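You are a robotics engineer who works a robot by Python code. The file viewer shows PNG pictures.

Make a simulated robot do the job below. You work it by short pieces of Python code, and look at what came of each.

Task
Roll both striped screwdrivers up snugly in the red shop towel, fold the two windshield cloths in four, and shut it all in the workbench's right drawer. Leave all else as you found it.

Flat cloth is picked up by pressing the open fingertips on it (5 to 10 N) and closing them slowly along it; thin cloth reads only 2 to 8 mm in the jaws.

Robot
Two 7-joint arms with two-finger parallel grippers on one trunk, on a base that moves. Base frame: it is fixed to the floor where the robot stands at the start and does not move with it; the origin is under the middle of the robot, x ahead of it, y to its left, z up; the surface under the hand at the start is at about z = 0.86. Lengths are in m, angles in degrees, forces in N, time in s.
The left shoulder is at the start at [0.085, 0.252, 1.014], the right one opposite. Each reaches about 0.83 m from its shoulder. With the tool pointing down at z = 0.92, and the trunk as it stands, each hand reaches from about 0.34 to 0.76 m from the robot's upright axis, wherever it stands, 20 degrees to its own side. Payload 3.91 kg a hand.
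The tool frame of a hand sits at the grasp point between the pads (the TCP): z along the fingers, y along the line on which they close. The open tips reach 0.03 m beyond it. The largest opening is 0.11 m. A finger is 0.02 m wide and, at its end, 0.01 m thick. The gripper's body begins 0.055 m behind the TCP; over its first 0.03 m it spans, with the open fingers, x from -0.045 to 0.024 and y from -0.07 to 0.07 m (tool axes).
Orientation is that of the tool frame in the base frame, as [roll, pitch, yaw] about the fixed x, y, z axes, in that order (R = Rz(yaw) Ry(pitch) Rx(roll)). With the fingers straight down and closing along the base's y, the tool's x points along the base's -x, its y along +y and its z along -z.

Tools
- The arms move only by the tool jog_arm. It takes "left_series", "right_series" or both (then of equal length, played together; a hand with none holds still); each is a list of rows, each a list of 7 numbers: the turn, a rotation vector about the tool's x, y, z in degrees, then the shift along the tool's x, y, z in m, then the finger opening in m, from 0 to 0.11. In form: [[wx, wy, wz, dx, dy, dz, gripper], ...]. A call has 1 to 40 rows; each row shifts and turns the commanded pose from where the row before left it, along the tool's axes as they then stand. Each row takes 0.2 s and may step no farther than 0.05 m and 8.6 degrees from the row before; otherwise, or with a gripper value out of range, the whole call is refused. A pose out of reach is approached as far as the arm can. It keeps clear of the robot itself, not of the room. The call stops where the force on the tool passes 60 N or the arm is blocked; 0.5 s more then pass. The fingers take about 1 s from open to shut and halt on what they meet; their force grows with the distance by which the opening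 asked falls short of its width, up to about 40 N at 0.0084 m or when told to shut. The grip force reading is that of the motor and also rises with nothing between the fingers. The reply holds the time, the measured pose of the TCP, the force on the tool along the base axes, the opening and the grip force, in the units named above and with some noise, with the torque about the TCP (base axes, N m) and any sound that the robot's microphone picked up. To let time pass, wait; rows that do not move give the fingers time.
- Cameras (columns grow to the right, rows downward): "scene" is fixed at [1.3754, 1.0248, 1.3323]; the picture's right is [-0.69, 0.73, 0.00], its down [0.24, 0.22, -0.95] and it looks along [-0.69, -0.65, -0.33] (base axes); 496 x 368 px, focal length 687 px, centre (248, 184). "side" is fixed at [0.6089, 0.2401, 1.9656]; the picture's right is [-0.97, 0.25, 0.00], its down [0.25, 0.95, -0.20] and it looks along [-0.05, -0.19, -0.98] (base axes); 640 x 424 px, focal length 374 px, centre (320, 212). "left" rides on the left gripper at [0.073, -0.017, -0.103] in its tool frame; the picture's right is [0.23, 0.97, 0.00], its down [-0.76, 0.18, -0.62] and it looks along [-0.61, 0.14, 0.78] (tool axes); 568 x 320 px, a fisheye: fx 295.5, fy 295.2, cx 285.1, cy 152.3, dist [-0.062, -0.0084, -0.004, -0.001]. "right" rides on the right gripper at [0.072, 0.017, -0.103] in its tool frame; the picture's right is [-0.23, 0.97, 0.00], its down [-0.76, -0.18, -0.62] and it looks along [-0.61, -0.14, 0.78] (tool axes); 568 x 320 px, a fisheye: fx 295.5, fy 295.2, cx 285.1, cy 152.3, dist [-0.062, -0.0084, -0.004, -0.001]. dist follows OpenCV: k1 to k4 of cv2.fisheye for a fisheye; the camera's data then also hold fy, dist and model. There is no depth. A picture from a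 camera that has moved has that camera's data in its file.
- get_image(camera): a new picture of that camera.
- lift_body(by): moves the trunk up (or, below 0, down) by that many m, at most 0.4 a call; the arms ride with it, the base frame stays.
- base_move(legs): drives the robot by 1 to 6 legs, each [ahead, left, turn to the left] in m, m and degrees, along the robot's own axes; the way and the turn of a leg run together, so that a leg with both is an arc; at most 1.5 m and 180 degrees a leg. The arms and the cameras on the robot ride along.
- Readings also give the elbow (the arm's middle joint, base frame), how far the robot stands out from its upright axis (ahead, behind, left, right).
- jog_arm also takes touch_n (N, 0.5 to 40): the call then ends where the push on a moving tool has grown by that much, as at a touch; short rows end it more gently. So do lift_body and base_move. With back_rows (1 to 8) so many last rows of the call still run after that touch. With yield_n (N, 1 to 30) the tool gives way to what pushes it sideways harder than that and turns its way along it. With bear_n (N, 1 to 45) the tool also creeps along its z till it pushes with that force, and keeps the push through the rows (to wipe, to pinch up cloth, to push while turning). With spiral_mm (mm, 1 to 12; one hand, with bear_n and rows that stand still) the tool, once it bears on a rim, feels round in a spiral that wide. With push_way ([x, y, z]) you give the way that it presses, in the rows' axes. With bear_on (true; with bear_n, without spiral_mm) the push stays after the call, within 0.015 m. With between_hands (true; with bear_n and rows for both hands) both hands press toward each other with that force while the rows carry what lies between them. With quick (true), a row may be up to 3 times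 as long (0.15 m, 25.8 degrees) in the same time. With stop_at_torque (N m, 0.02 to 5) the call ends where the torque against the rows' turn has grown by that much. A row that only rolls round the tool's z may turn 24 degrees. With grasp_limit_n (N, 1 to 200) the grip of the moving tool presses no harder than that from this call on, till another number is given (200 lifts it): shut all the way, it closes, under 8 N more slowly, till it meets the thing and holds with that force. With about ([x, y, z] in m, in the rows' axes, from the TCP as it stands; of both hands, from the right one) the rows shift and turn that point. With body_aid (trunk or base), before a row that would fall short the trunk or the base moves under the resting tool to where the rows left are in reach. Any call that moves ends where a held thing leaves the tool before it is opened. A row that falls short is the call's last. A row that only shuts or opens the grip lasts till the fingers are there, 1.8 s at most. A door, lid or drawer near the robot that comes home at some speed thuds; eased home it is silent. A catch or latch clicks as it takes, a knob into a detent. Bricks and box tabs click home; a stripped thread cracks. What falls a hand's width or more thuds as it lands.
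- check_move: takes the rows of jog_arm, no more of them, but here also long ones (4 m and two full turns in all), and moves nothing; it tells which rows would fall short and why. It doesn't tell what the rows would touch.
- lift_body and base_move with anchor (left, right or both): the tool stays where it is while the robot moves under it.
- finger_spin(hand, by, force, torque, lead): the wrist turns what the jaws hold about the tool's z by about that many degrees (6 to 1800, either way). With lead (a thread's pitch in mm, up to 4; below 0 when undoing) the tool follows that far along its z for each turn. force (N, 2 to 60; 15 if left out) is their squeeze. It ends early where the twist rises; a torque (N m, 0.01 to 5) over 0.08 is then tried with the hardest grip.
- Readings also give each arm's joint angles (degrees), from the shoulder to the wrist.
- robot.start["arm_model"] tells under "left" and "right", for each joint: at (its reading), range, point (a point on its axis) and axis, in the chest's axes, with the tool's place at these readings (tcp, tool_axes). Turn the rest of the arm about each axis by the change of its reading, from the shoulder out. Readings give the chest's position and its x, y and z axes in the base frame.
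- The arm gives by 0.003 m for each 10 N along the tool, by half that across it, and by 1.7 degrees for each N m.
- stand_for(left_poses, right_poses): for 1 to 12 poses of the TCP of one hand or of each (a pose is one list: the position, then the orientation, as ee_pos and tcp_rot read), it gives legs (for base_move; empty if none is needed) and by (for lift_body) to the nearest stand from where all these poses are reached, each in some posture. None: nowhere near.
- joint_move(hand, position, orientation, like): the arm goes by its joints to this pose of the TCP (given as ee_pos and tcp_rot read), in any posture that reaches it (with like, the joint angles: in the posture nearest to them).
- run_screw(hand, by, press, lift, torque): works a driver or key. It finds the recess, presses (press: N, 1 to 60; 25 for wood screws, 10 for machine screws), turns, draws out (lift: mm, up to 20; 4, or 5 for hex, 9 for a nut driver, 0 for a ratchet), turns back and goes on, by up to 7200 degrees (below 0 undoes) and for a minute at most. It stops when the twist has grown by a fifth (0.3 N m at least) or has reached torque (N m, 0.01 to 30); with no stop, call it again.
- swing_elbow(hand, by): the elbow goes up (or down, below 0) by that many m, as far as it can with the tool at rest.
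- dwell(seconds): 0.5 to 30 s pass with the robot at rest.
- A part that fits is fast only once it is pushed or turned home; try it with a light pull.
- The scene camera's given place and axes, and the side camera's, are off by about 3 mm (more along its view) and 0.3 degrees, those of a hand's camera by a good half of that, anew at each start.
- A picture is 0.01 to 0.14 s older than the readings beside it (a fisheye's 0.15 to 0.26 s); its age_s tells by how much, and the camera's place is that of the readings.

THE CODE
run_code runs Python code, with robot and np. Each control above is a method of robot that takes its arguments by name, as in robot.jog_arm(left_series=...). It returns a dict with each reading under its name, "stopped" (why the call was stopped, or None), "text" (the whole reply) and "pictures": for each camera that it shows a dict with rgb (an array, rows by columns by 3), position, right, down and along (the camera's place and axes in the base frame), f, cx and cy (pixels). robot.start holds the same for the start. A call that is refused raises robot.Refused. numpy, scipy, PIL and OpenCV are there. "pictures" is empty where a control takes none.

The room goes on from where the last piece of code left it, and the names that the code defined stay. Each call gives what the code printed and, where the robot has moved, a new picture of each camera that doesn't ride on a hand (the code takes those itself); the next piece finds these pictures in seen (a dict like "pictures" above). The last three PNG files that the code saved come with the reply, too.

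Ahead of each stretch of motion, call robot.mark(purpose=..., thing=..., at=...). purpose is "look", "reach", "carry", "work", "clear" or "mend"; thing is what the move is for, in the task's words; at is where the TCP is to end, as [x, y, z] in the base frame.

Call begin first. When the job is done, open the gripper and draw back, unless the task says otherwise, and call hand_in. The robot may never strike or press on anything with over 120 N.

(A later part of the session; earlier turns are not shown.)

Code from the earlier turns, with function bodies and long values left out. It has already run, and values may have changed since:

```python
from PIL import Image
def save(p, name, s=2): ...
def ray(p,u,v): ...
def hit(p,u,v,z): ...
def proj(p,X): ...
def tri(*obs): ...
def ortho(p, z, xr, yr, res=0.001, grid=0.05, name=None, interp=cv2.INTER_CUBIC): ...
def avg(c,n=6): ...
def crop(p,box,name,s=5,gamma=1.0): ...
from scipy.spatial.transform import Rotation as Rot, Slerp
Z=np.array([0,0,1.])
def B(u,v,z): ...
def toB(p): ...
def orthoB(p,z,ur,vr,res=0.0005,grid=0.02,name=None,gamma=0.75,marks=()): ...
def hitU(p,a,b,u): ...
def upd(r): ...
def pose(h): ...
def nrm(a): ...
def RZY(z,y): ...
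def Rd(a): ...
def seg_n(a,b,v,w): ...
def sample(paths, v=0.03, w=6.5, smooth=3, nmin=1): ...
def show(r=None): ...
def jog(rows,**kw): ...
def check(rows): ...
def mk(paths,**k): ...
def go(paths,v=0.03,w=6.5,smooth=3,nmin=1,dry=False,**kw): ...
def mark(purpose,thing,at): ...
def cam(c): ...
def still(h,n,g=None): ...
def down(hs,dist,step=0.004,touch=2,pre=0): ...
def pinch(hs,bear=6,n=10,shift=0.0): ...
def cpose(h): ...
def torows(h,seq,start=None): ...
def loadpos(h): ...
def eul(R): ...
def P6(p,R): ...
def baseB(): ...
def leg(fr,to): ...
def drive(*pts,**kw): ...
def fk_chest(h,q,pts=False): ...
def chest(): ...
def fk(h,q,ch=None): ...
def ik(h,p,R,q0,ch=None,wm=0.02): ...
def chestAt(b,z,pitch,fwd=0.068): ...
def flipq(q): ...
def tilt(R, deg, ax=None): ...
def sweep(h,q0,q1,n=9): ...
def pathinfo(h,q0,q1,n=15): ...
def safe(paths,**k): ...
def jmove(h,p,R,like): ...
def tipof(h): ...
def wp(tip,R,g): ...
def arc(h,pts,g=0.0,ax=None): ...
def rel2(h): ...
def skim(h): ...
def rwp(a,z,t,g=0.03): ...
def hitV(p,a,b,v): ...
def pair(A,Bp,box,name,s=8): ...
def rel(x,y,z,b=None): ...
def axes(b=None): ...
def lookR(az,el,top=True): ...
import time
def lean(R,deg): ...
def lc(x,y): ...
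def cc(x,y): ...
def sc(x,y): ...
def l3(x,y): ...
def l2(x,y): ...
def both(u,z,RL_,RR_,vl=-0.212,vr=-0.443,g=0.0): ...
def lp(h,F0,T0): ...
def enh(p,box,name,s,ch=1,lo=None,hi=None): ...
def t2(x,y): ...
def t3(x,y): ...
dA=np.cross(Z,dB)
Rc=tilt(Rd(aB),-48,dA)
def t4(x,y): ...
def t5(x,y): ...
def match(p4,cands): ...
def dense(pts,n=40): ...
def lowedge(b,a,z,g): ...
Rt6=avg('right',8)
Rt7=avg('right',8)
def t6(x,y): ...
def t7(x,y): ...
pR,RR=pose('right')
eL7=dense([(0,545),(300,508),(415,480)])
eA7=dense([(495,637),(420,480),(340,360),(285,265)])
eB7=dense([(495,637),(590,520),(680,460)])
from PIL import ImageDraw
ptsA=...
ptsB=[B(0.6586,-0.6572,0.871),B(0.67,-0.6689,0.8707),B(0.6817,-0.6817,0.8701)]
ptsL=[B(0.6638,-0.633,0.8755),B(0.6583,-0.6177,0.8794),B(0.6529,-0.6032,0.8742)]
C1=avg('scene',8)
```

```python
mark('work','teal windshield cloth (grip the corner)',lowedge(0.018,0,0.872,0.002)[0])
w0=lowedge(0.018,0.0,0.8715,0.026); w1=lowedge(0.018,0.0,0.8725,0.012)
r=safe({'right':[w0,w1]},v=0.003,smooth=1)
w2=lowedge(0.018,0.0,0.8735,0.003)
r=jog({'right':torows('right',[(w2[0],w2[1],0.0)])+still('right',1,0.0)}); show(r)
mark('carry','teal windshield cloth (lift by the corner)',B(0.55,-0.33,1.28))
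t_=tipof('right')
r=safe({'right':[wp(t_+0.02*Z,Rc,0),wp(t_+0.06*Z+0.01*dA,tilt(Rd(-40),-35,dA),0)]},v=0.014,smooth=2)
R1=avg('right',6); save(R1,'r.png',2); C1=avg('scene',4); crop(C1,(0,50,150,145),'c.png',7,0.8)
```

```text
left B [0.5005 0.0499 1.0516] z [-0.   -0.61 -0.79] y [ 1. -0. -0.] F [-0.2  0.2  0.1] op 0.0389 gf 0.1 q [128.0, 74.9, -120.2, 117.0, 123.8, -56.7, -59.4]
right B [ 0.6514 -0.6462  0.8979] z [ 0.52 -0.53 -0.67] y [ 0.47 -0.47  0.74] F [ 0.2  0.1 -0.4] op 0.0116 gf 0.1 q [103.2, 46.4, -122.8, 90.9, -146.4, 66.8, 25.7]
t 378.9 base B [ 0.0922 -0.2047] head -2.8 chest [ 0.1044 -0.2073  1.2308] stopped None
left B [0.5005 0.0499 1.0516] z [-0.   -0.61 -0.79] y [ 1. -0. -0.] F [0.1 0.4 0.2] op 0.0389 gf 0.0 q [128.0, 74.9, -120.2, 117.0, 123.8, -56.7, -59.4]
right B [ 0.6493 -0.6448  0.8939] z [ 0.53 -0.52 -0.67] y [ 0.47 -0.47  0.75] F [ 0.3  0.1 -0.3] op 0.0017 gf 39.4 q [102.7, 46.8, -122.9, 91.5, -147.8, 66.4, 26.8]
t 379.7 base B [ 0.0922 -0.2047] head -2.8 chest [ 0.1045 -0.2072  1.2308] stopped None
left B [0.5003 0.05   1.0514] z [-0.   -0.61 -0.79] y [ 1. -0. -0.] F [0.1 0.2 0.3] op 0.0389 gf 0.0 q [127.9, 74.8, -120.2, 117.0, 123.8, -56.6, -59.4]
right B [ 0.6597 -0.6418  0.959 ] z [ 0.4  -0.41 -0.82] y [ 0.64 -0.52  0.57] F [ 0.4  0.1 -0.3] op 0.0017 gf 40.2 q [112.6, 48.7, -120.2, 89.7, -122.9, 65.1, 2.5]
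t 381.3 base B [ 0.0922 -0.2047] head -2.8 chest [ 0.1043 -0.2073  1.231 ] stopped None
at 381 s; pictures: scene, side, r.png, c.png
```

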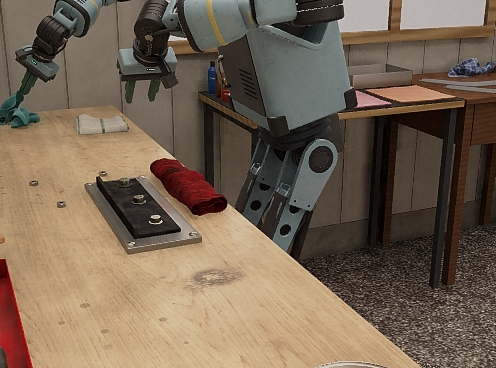

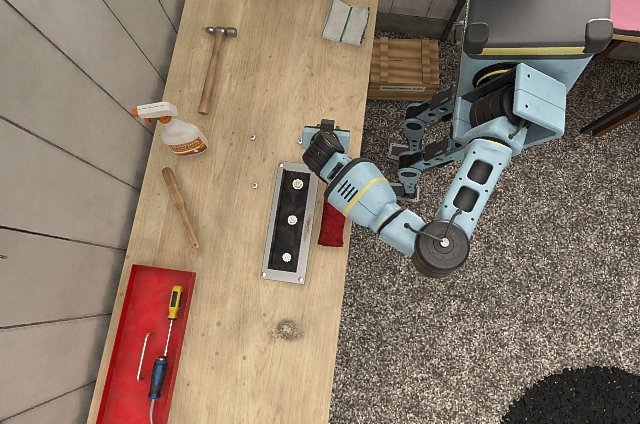

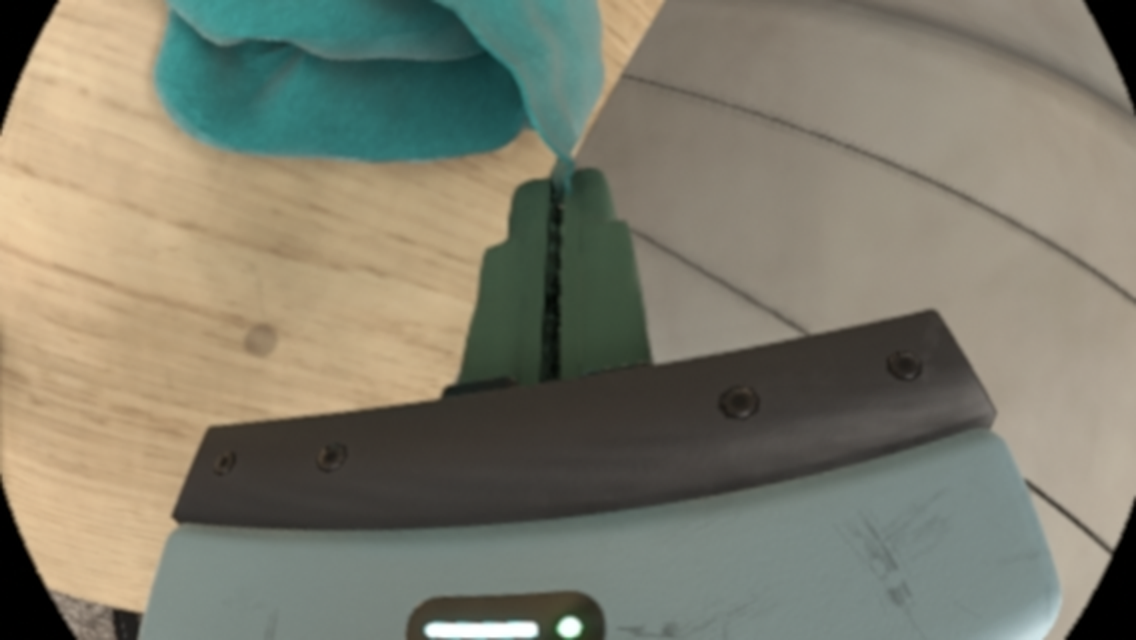

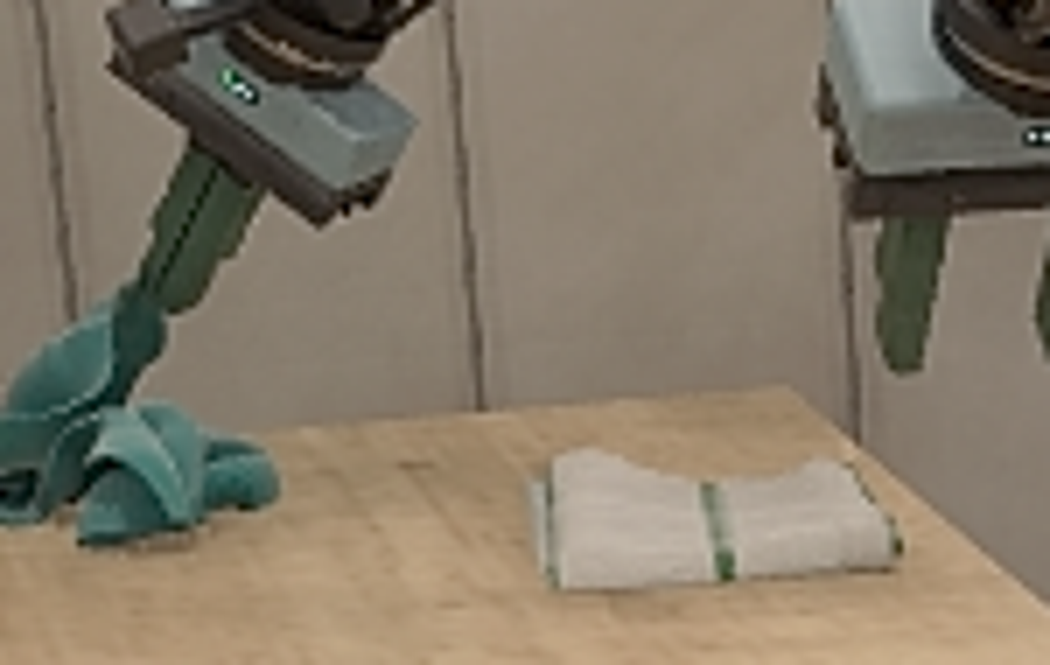

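```python
pr=[wp(B(0.69,-0.59,1.08),tilt(Rd(-30),-25),0),wp(B(0.68,-0.53,1.22),tilt(Rd(-15),-22),0),wp(B(0.65,-0.42,1.265),tilt(Rd(-5),-15),0),wp(B(0.56,-0.30,1.265),tilt(Rd(0),-3),0)]
pl=[(B(0.50,0.05,1.055),lean(Rd(0),-42),0.04),(B(0.505,0.04,1.06),lean(Rd(0),-47),0.045),(B(0.51,0.02,1.07),lean(Rd(0),-52),0.05),(B(0.52,-0.02,1.08),lean(Rd(0),-58),0.055)]
mark('carry','teal windshield cloth (let it hang)',pr[-1][0])
r=safe({'left':pl,'right':pr},v=[0.025,0.025,0.022,0.018],smooth=4)
```

```text
left B [ 0.5208 -0.0203  1.0798] z [ 0.   -0.85 -0.53] y [1. 0. 0.] F [0.2 0.5 0.2] op 0.0541 gf 0.0 q [118.9, 69.3, -114.0, 114.1, 145.8, -44.4, -73.6]
right B [ 0.5583 -0.2989  1.294 ] z [ 0.05 -0.   -1.  ] y [ 1.   -0.    0.05] F [ 0.   0.  -0.1] op 0.0017 gf 40.1 q [139.7, 17.5, -95.0, 78.9, -61.4, 100.0, -30.1]
t 387.8 base B [ 0.0922 -0.2047] head -2.8 chest [ 0.1043 -0.2073  1.231 ] stopped None
at 388 s; pictures: scene, side
```

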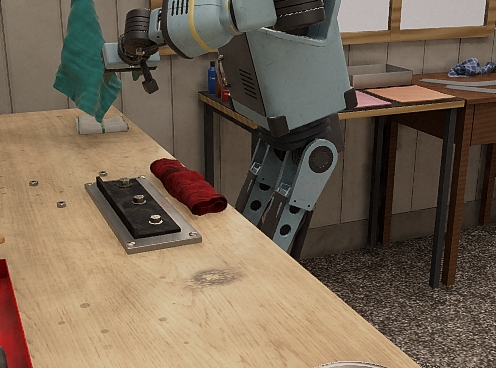

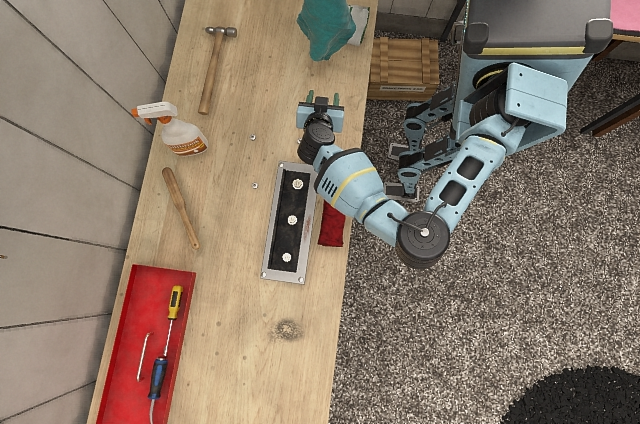

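```python
time.sleep(1)
L1=avg('left',8); C1=avg('scene',8); S1=avg('side',6); R1=avg('right',6)
crop(L1,(170,0,400,220),'l.png',4.5,0.8)
crop(C1,(35,0,135,135),'c.png',7,0.7); save(R1,'r.png',2)
```

```text
at 393 s; pictures: l.png, c.png, r.png
```

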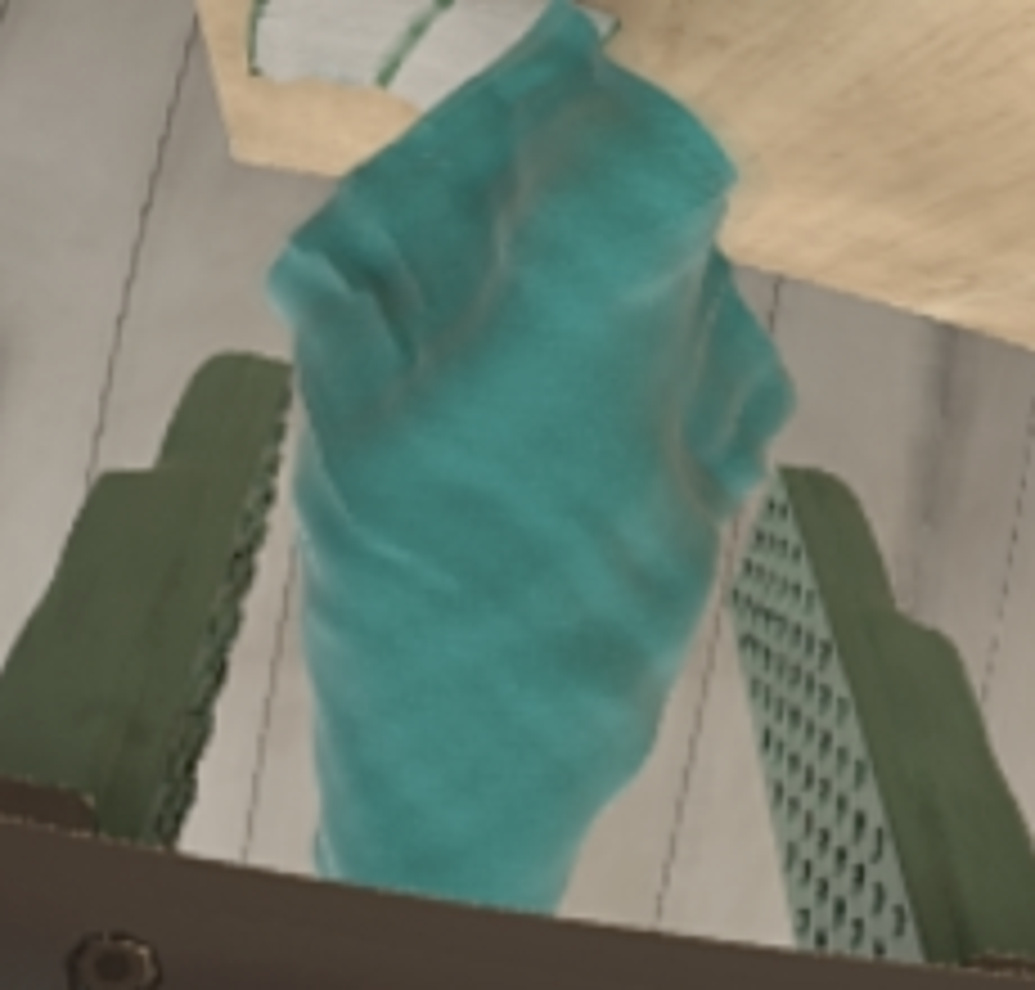

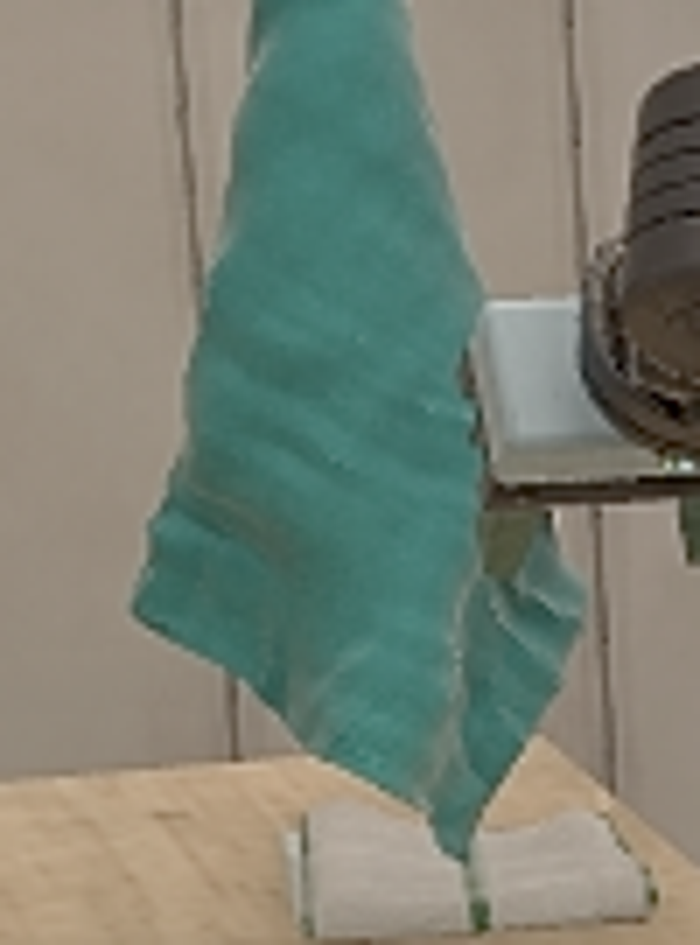

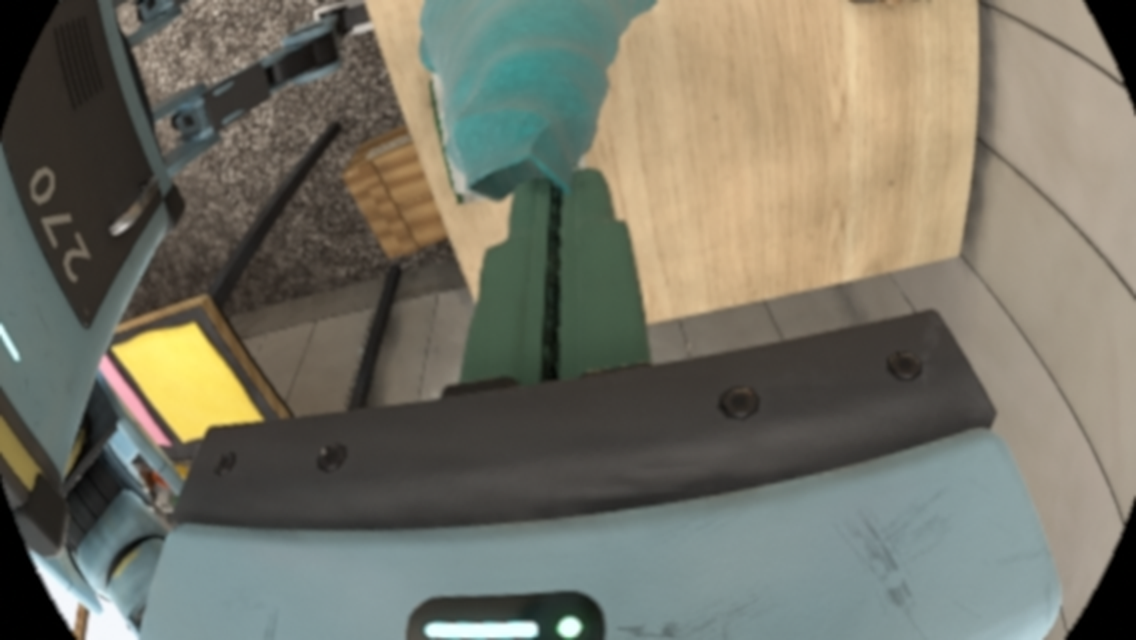

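```python
L1=avg('left',8); C1=avg('scene',8); S1=avg('side',8); R1=avg('right',8)
enh(L1,(170,0,400,220),'l.png',4.5,lo=10,hi=190)
enh(S1,(290,0,370,70),'s.png',12,lo=10,hi=190); enh(R1,(190,0,340,120),'r.png',7)
Lq1,Cq1,Sq1,Rq1=L1,C1,S1,R1
```

```text
at 393 s; pictures: l.png, s.png, r.png
```

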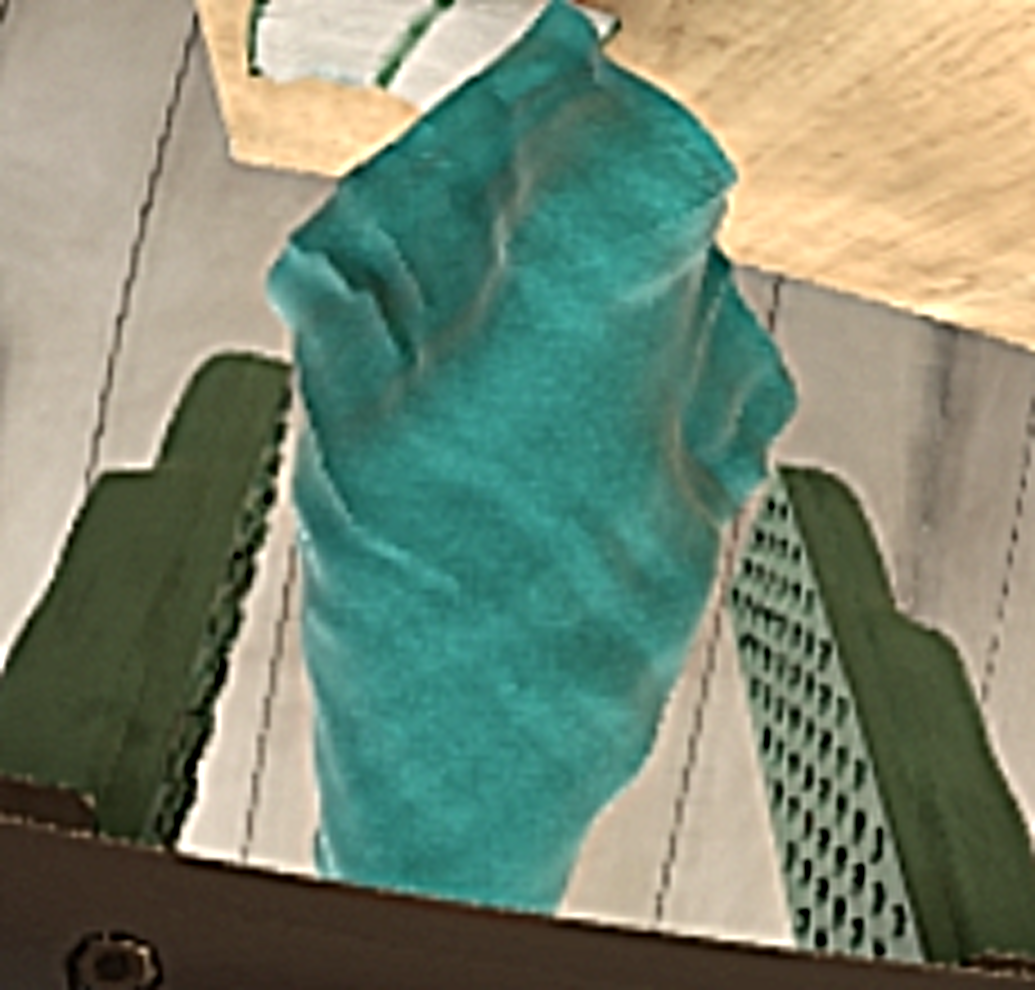

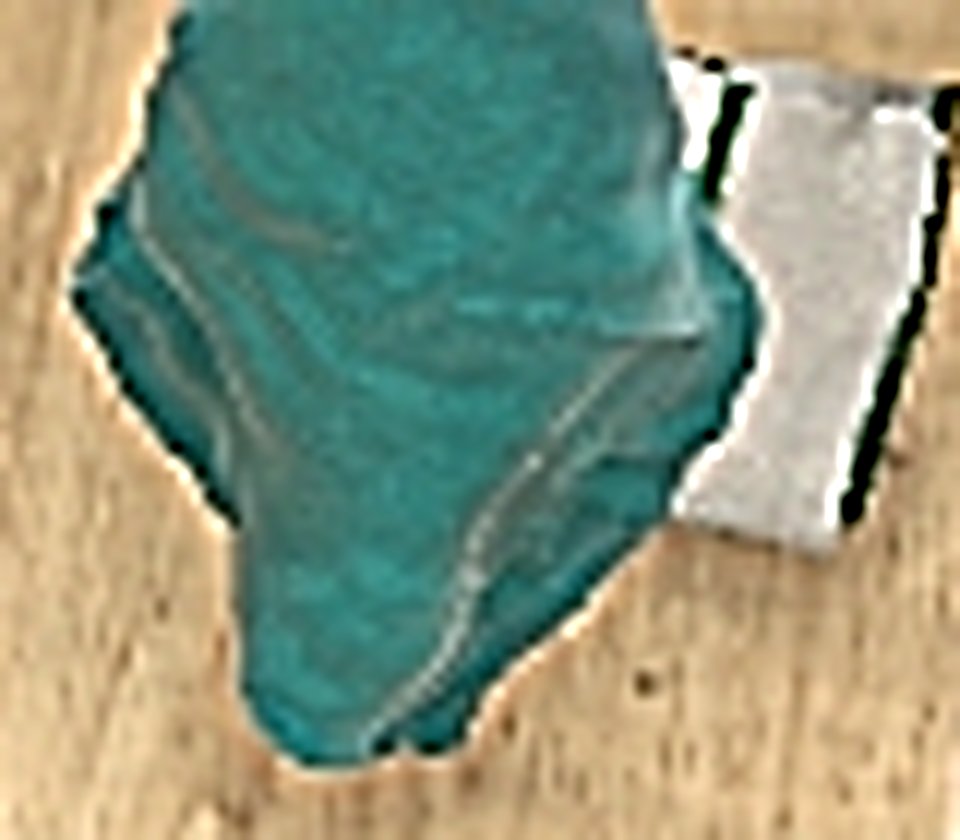

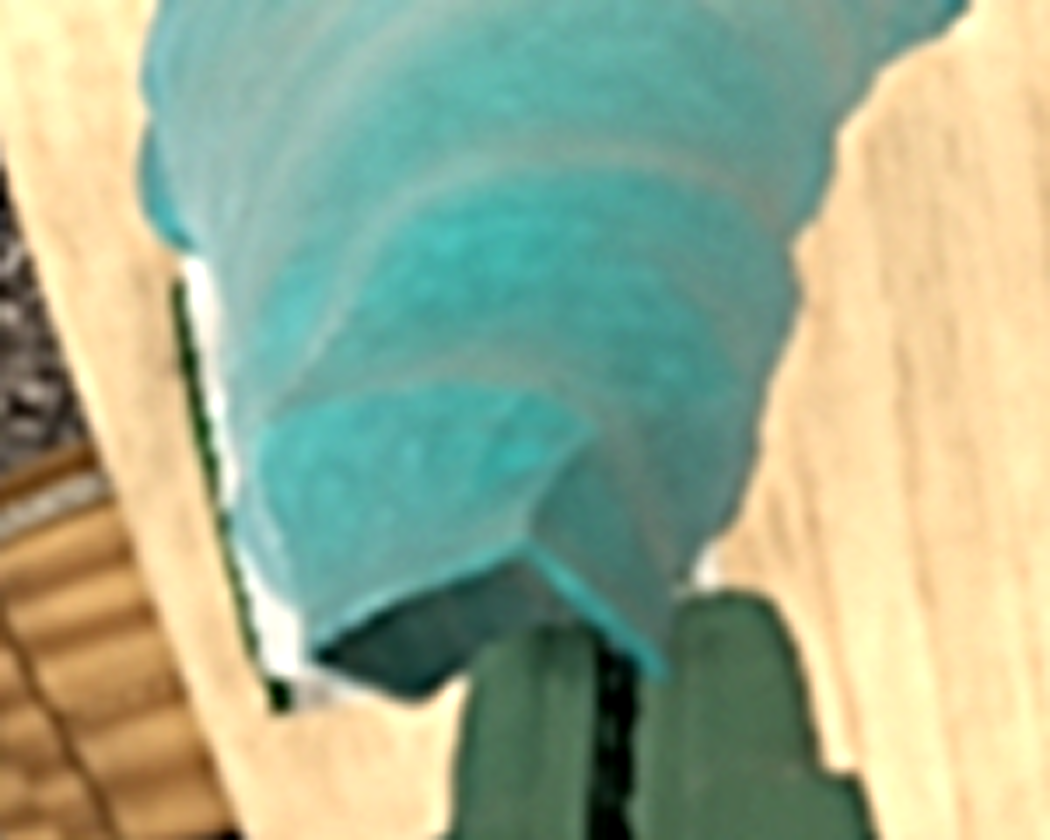

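```python
Pq1=pose('right')
mark('reach','teal windshield cloth, second corner',B(0.54,-0.06,1.06))
r=safe({'left':[(B(0.535,-0.05,1.06),lean(Rd(0),-62),0.055)],'right':[wp(B(0.55,-0.30,1.27),Rd(-95),0.0)]},v=0.014,w=5.5,smooth=4)
```

```text
left B [ 0.5346 -0.0506  1.0606] z [ 0.   -0.88 -0.47] y [ 1.    0.01 -0.  ] F [0.1 0.5 0.4] op 0.0541 gf 0.1 q [106.0, 65.0, -104.5, 111.0, 147.4, -40.5, -76.8]
right B [ 0.551  -0.2994  1.2997] z [ 0. -0. -1.] y [-0.09 -1.    0.  ] F [ 0.2 -0.  -0.2] op 0.0017 gf 40.1 q [149.1, 15.1, -109.7, 77.5, -48.1, 94.3, 58.6]
t 397.5 base B [ 0.0922 -0.2047] head -2.8 chest [ 0.1038 -0.2074  1.2315] stopped None
at 398 s; pictures: scene, side
```

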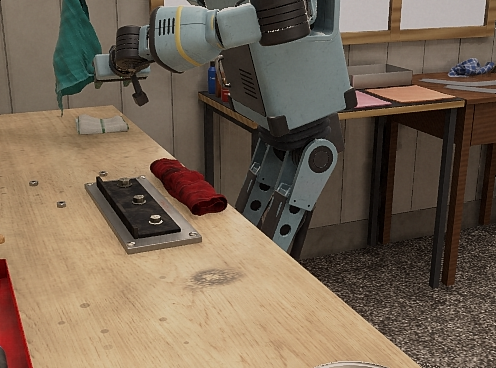

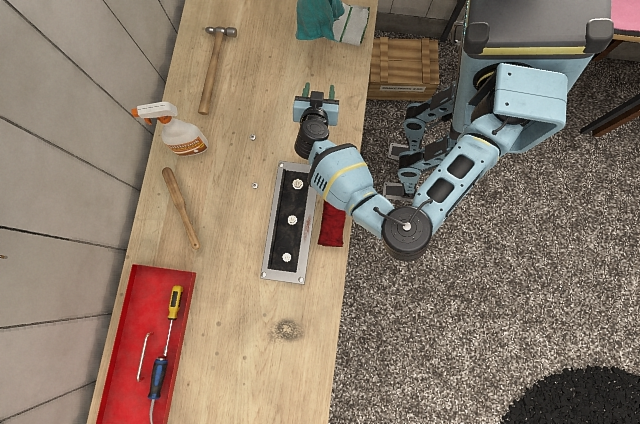

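```python
time.sleep(1)
L1=avg('left',8); C1=avg('scene',8); S1=avg('side',8); R1=avg('right',8)
enh(L1,(170,0,400,220),'l.png',4.5,lo=10,hi=190)
enh(S1,(290,0,370,70),'s.png',12,lo=10,hi=190); crop(C1,(35,0,135,135),'c.png',7,0.7)
Lq2,Cq2,Sq2,Rq2=L1,C1,S1,R1; Pq2=pose('right')
```

```text
at 401 s; pictures: l.png, s.png, c.png
```

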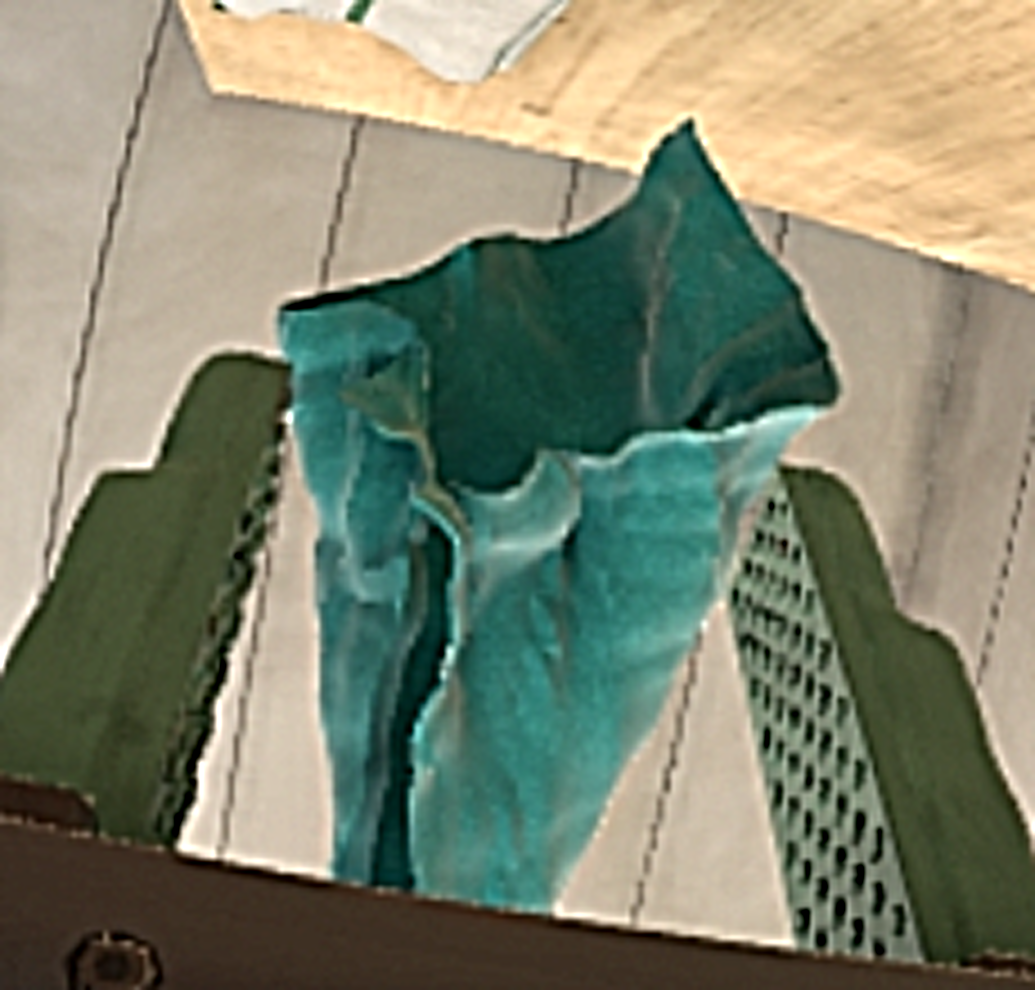

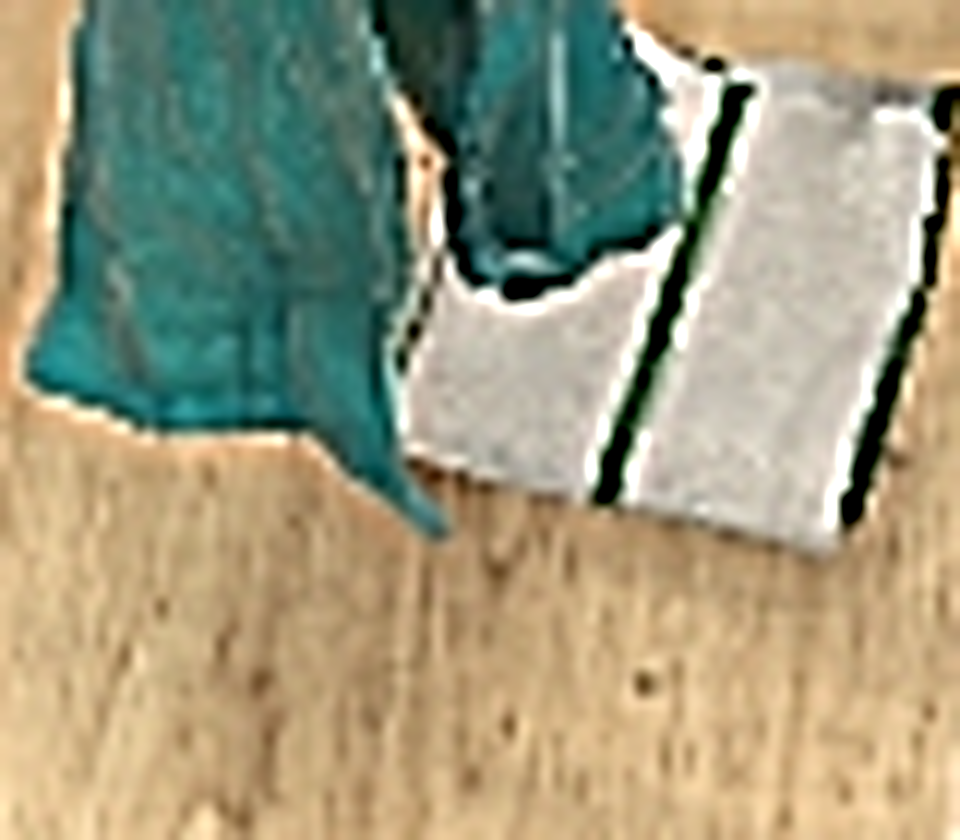

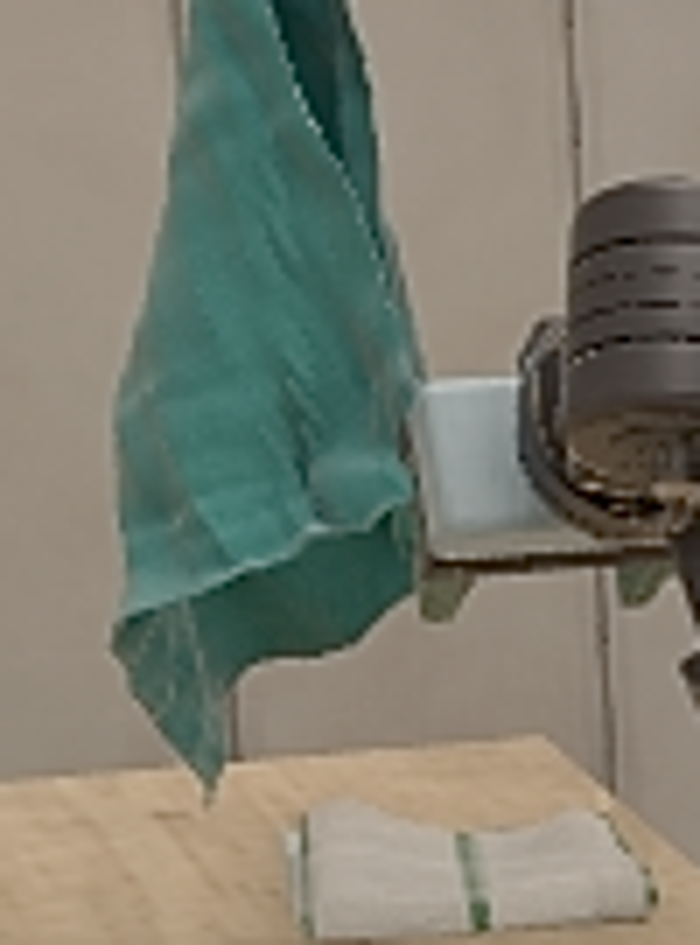

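```python
enh(L1,(235,60,315,160),'l.png',10,lo=10,hi=190); enh(R1,(160,0,340,120),'r.png',6)
def lq(x,y): return (Lq2,170+x/4.5-0.39,y/4.5-0.39)
def sq(x,y): return (Sq2,290+x/12-0.46,y/12-0.46)
def cq(x,y): return (Cq2,35+x/7-0.43,y/7-0.43)
T=tipof('right')
for nm,obs in dict(A1=[lq(415,497),sq(443,537)],A2=[lq(450,485),sq(443,537)],A3=[lq(345,393),sq(443,537)],k=[lq(545,452),sq(310,432)],fold=[lq(835,400),sq(30,375),cq(113,640)],bot=[lq(690,120),cq(208,802)]).items():
    X,res=tri(*obs); print(nm,toB(X),np.round(res,4),'dist',round(np.linalg.norm(X-T),3))
```

```text
A1 [ 0.5342 -0.1931  1.0581] [0.0063 0.0063] dist 0.237
A2 [ 0.5377 -0.1958  1.0543] [0.0031 0.0031] dist 0.239
A3 [ 0.5257 -0.2036  1.0411] [0.0161 0.0161] dist 0.249
k [ 0.5661 -0.2274  1.0436] [0.0095 0.0095] dist 0.238
fold [ 0.639  -0.2593  1.0059] [0.0084 0.0096 0.0098] dist 0.281
bot [ 0.5942 -0.3365  0.9221] [0.0036 0.0036] dist 0.352
at 401 s; pictures: l.png, r.png
```

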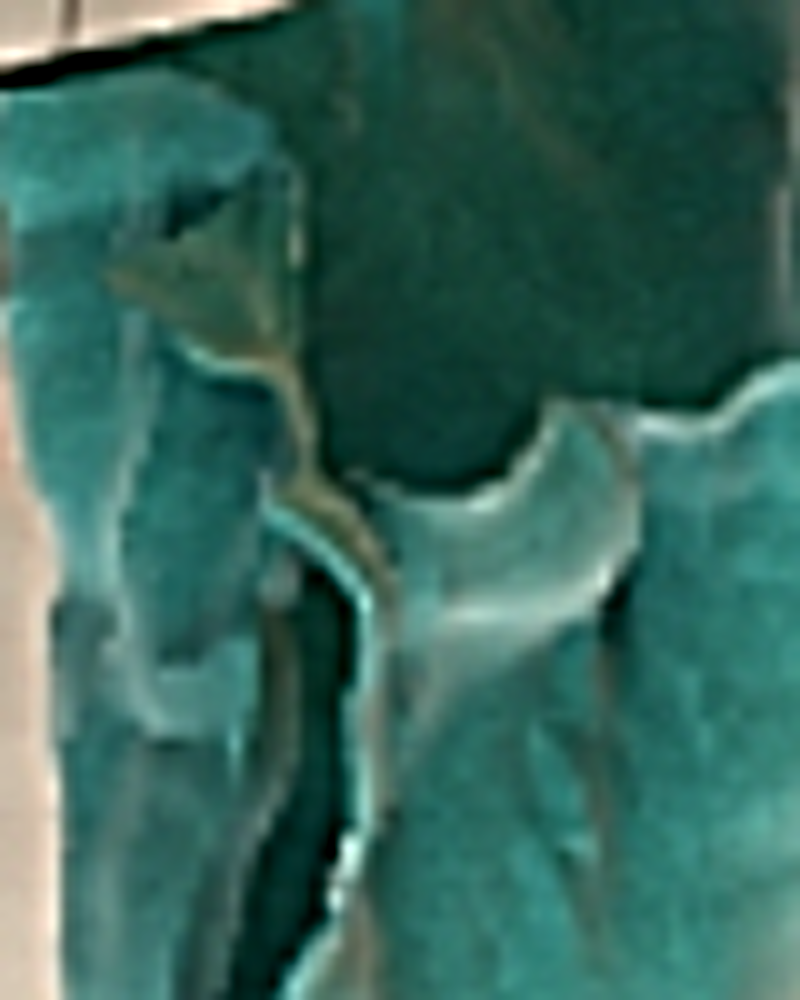

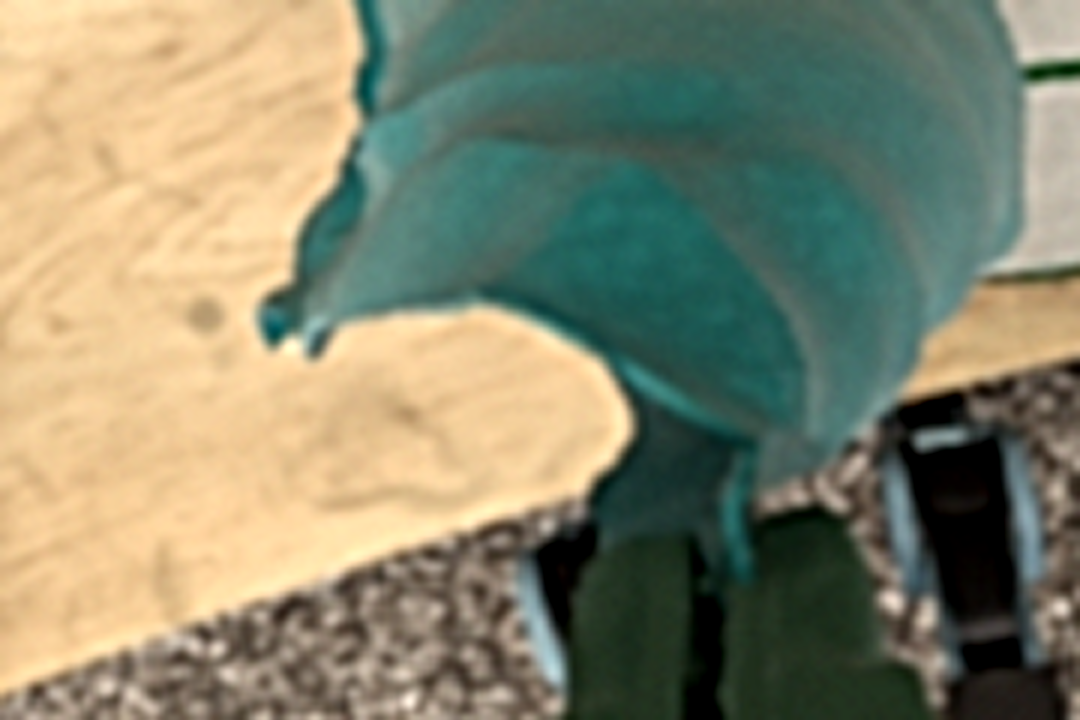

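```python
def yaw(R,deg): return Rot.from_rotvec(Z*np.radians(deg))*R
RLg=yaw(lean(Rd(0),-72),30); dz=RLg.apply([0,0,1]); print(toB(dz))
r=safe({'left':[wp(B(0.53,-0.195,1.05)-0.05*dz,RLg,0.04)]},v=0.016,w=5)
if r:
    L1=avg('left',8); R1=avg('right',6); enh(L1,(200,0,380,200),'l.png',5.5,lo=10,hi=190); enh(R1,(120,0,300,120),'r.png',6); Lq3=L1; Rq3=R1
```

```text
[ 0.4755 -0.8236 -0.309 ]
left B [ 0.4916 -0.1288  1.074 ] z [ 0.47 -0.83 -0.31] y [ 0.87  0.5  -0.  ] F [0.3 0.2 0.4] op 0.0389 gf 0.0 q [130.7, 52.6, -140.6, 138.9, 143.6, 26.6, -55.8]
right B [ 0.5502 -0.3001  1.2998] z [ 0. -0. -1.] y [-0.09 -1.    0.  ] F [ 0.2 -0.1 -0.2] op 0.0017 gf 39.8 q [149.6, 15.2, -109.5, 77.7, -48.1, 94.5, 58.7]
t 403.1 base B [ 0.0922 -0.2047] head -2.8 chest [ 0.1047 -0.2076  1.23  ] stopped None
at 404 s; pictures: scene, side, l.png, r.png
```

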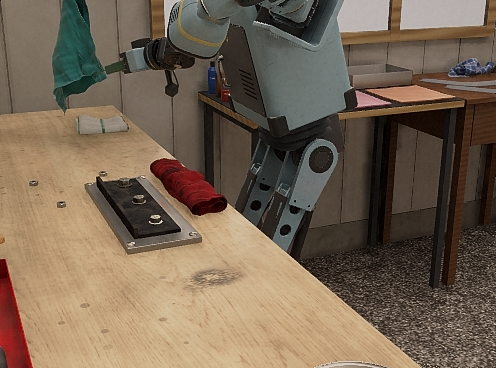

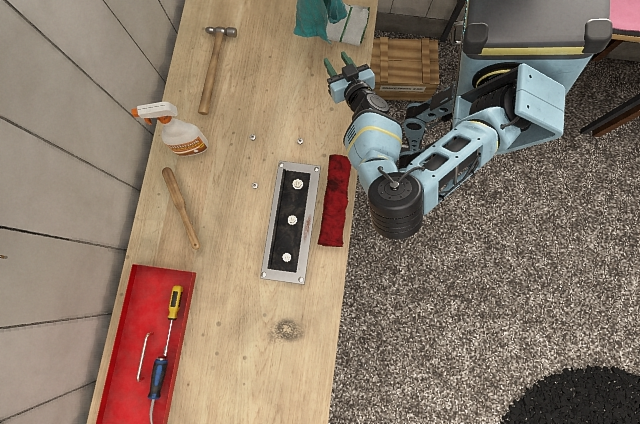

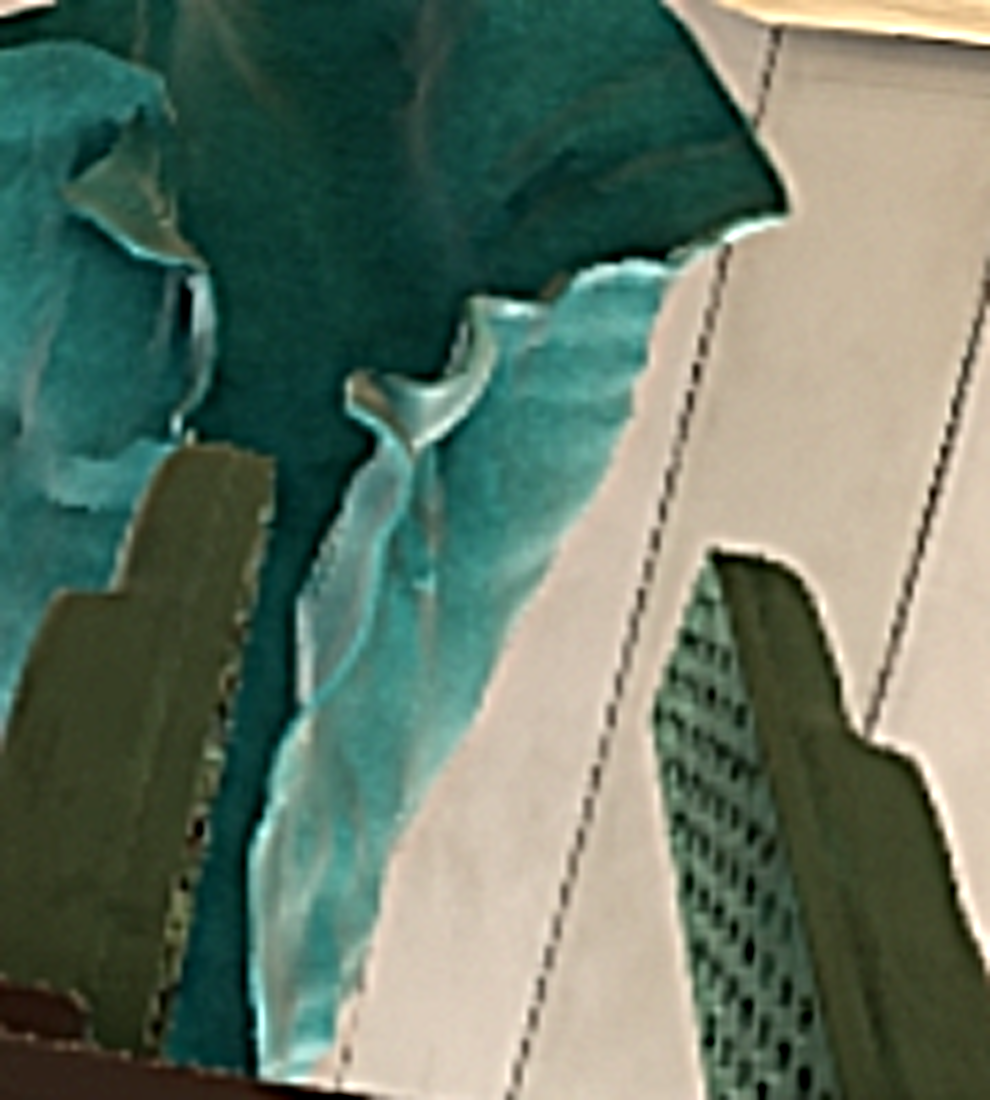

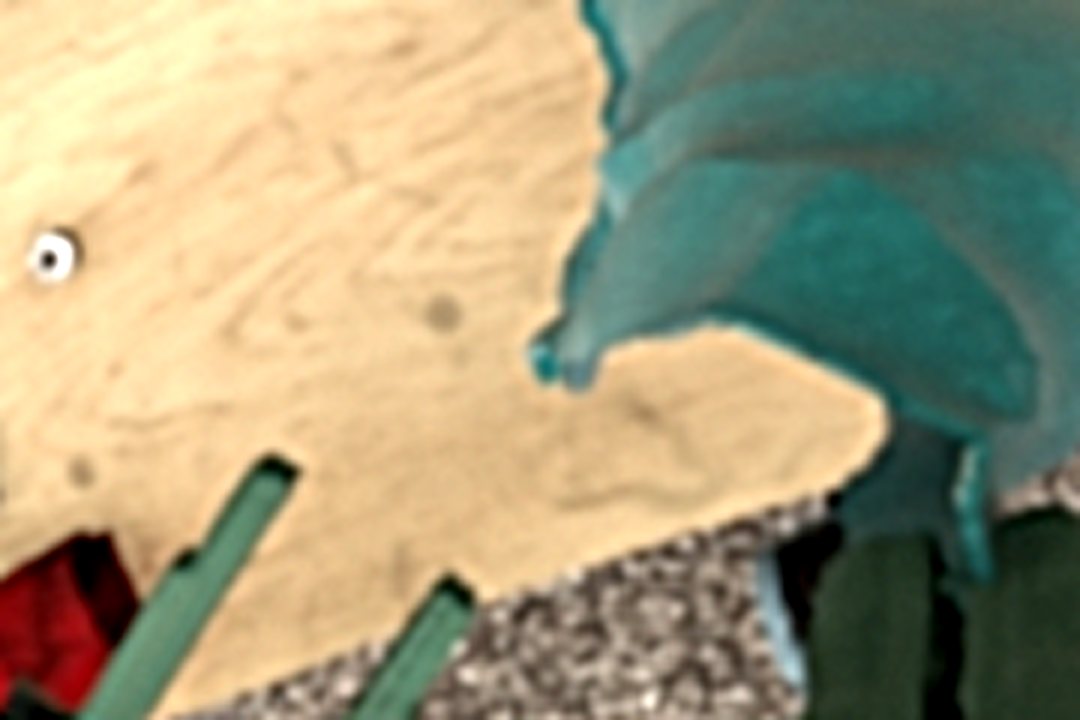

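```python
L1=avg('left',8); R1=avg('right',8); Lq3=L1; Rq3=R1
enh(L1,(245,40,325,140),'l.png',10,lo=10,hi=190)
def l3(x,y): return (Lq3,200+x/5.5-0.41,y/5.5-0.41)
def l2(x,y): return (Lq2,235+x/10-0.45,60+y/10-0.45)
def r3(x,y): return (Rq3,120+x/6-0.42,y/6-0.42)
pL,RL=pose('left')
for nm,obs in dict(A=[l2(265,500),l3(348,398)],Ar=[l3(348,398),r3(545,378)],Ar2=[l3(348,398),r3(582,385)],A2=[l2(315,470),l3(358,372)],v=[l2(385,610),l3(413,455)],k=[l2(555,400),l3(472,298)],e=[l2(345,880),l3(310,705)],er=[l3(310,705),r3(582,385)]).items():
    X,res=tri(*obs); print(nm,toB(X),np.round(res,4),'tool',RL.inv().apply(X-pL),'dist',round(np.linalg.norm(X-tipof('right')),3))
for s in(-1,1):
    t=pL+RL.apply([0,s*0.0245,0.03]); print('tip',(proj(R1,t)-[120,0]+0.42)*6)
```

```text
A [ 0.5284 -0.2214  1.0584] [0.0005 0.0005] tool [-0.0154 -0.014   0.0987] dist 0.227
Ar [ 0.5218 -0.1961  1.0553] [0.0072 0.0072] tool [-0.0048 -0.0071  0.0756] dist 0.24
Ar2 [ 0.5206 -0.2013  1.0558] [0.0035 0.0035] tool [-0.0064 -0.0108  0.0793] dist 0.238
A2 [ 0.533  -0.2281  1.055 ] [0.0002 0.0002] tool [-0.0147 -0.0133  0.1074] dist 0.227
v [ 0.5428 -0.2248  1.0664] [0.0013 0.0013] tool [-0.0262 -0.0032  0.1058] dist 0.217
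k [ 0.5575 -0.2407  1.0423] [0.0008 0.0008] tool [-0.0097  0.0017  0.1333] dist 0.235
e [ 0.5439 -0.2379  1.1029] [0.0049 0.0049] tool [-0.0646 -0.0089  0.106 ] dist 0.178
er [ 0.5337 -0.2171  1.101 ] [0.0032 0.0032] tool [-0.0557 -0.0074  0.0845] dist 0.189
tip [509.398  603.8585]
tip [335.435  480.4544]
at 404 s; pictures: l.png
```

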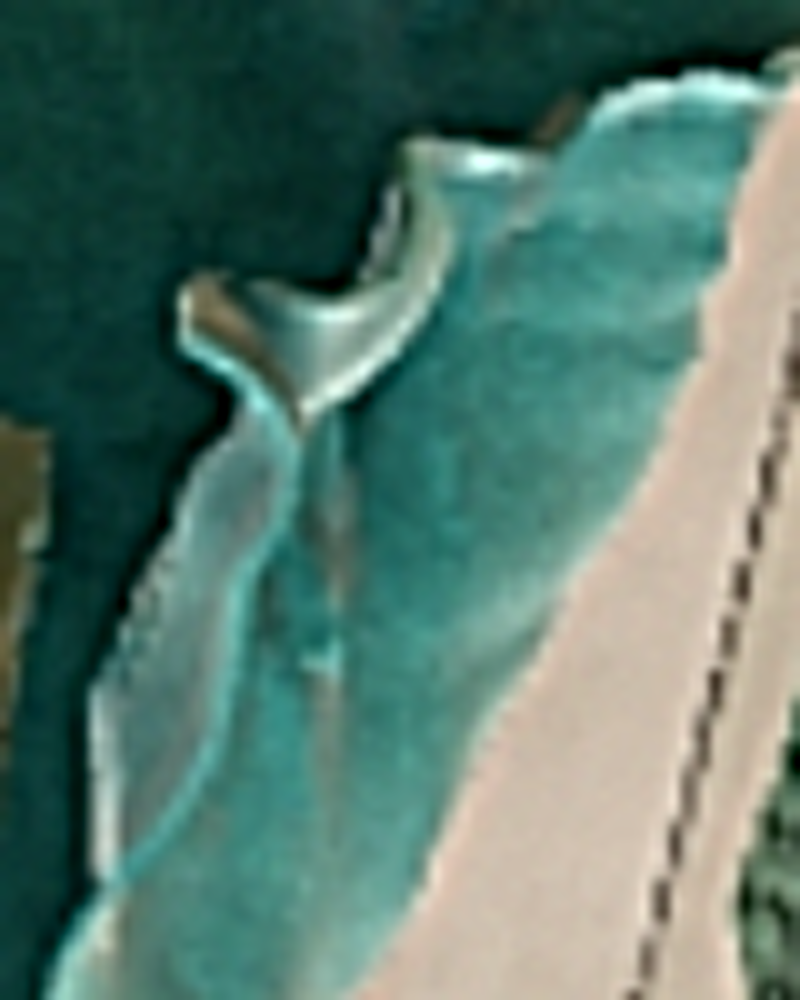

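```python
pL,RL=pose('left')
p1=pL+RL.apply([-0.021,-0.008,0.025]); p2=pL+RL.apply([-0.022,-0.008,0.05])
r=safe({'left':[(p1,RLg,0.038),(p2,RLg,0.036)]},v=0.012,w=5,smooth=2)
if r:
    L1=avg('left',8); R1=avg('right',6); enh(L1,(220,40,340,170),'l.png',8,lo=10,hi=190); enh(R1,(120,0,300,120),'r.png',6); Lq4=L1; Rq4=R1
```

```text
left B [ 0.5121 -0.1805  1.0792] z [ 0.47 -0.83 -0.31] y [ 0.87  0.5  -0.  ] F [0.3 0.3 0.4] op 0.036 gf 0.0 q [129.3, 40.3, -136.1, 134.0, 150.3, 32.1, -53.8]
right B [ 0.5502 -0.3     1.2997] z [ 0. -0. -1.] y [-0.08 -1.    0.  ] F [ 0.3 -0.2 -0.1] op 0.0017 gf 40.3 q [149.6, 15.2, -109.5, 77.7, -48.1, 94.5, 58.7]
t 405.4 base B [ 0.0922 -0.2047] head -2.8 chest [ 0.1047 -0.2075  1.23  ] stopped None
at 405 s; pictures: scene, side, l.png, r.png
```

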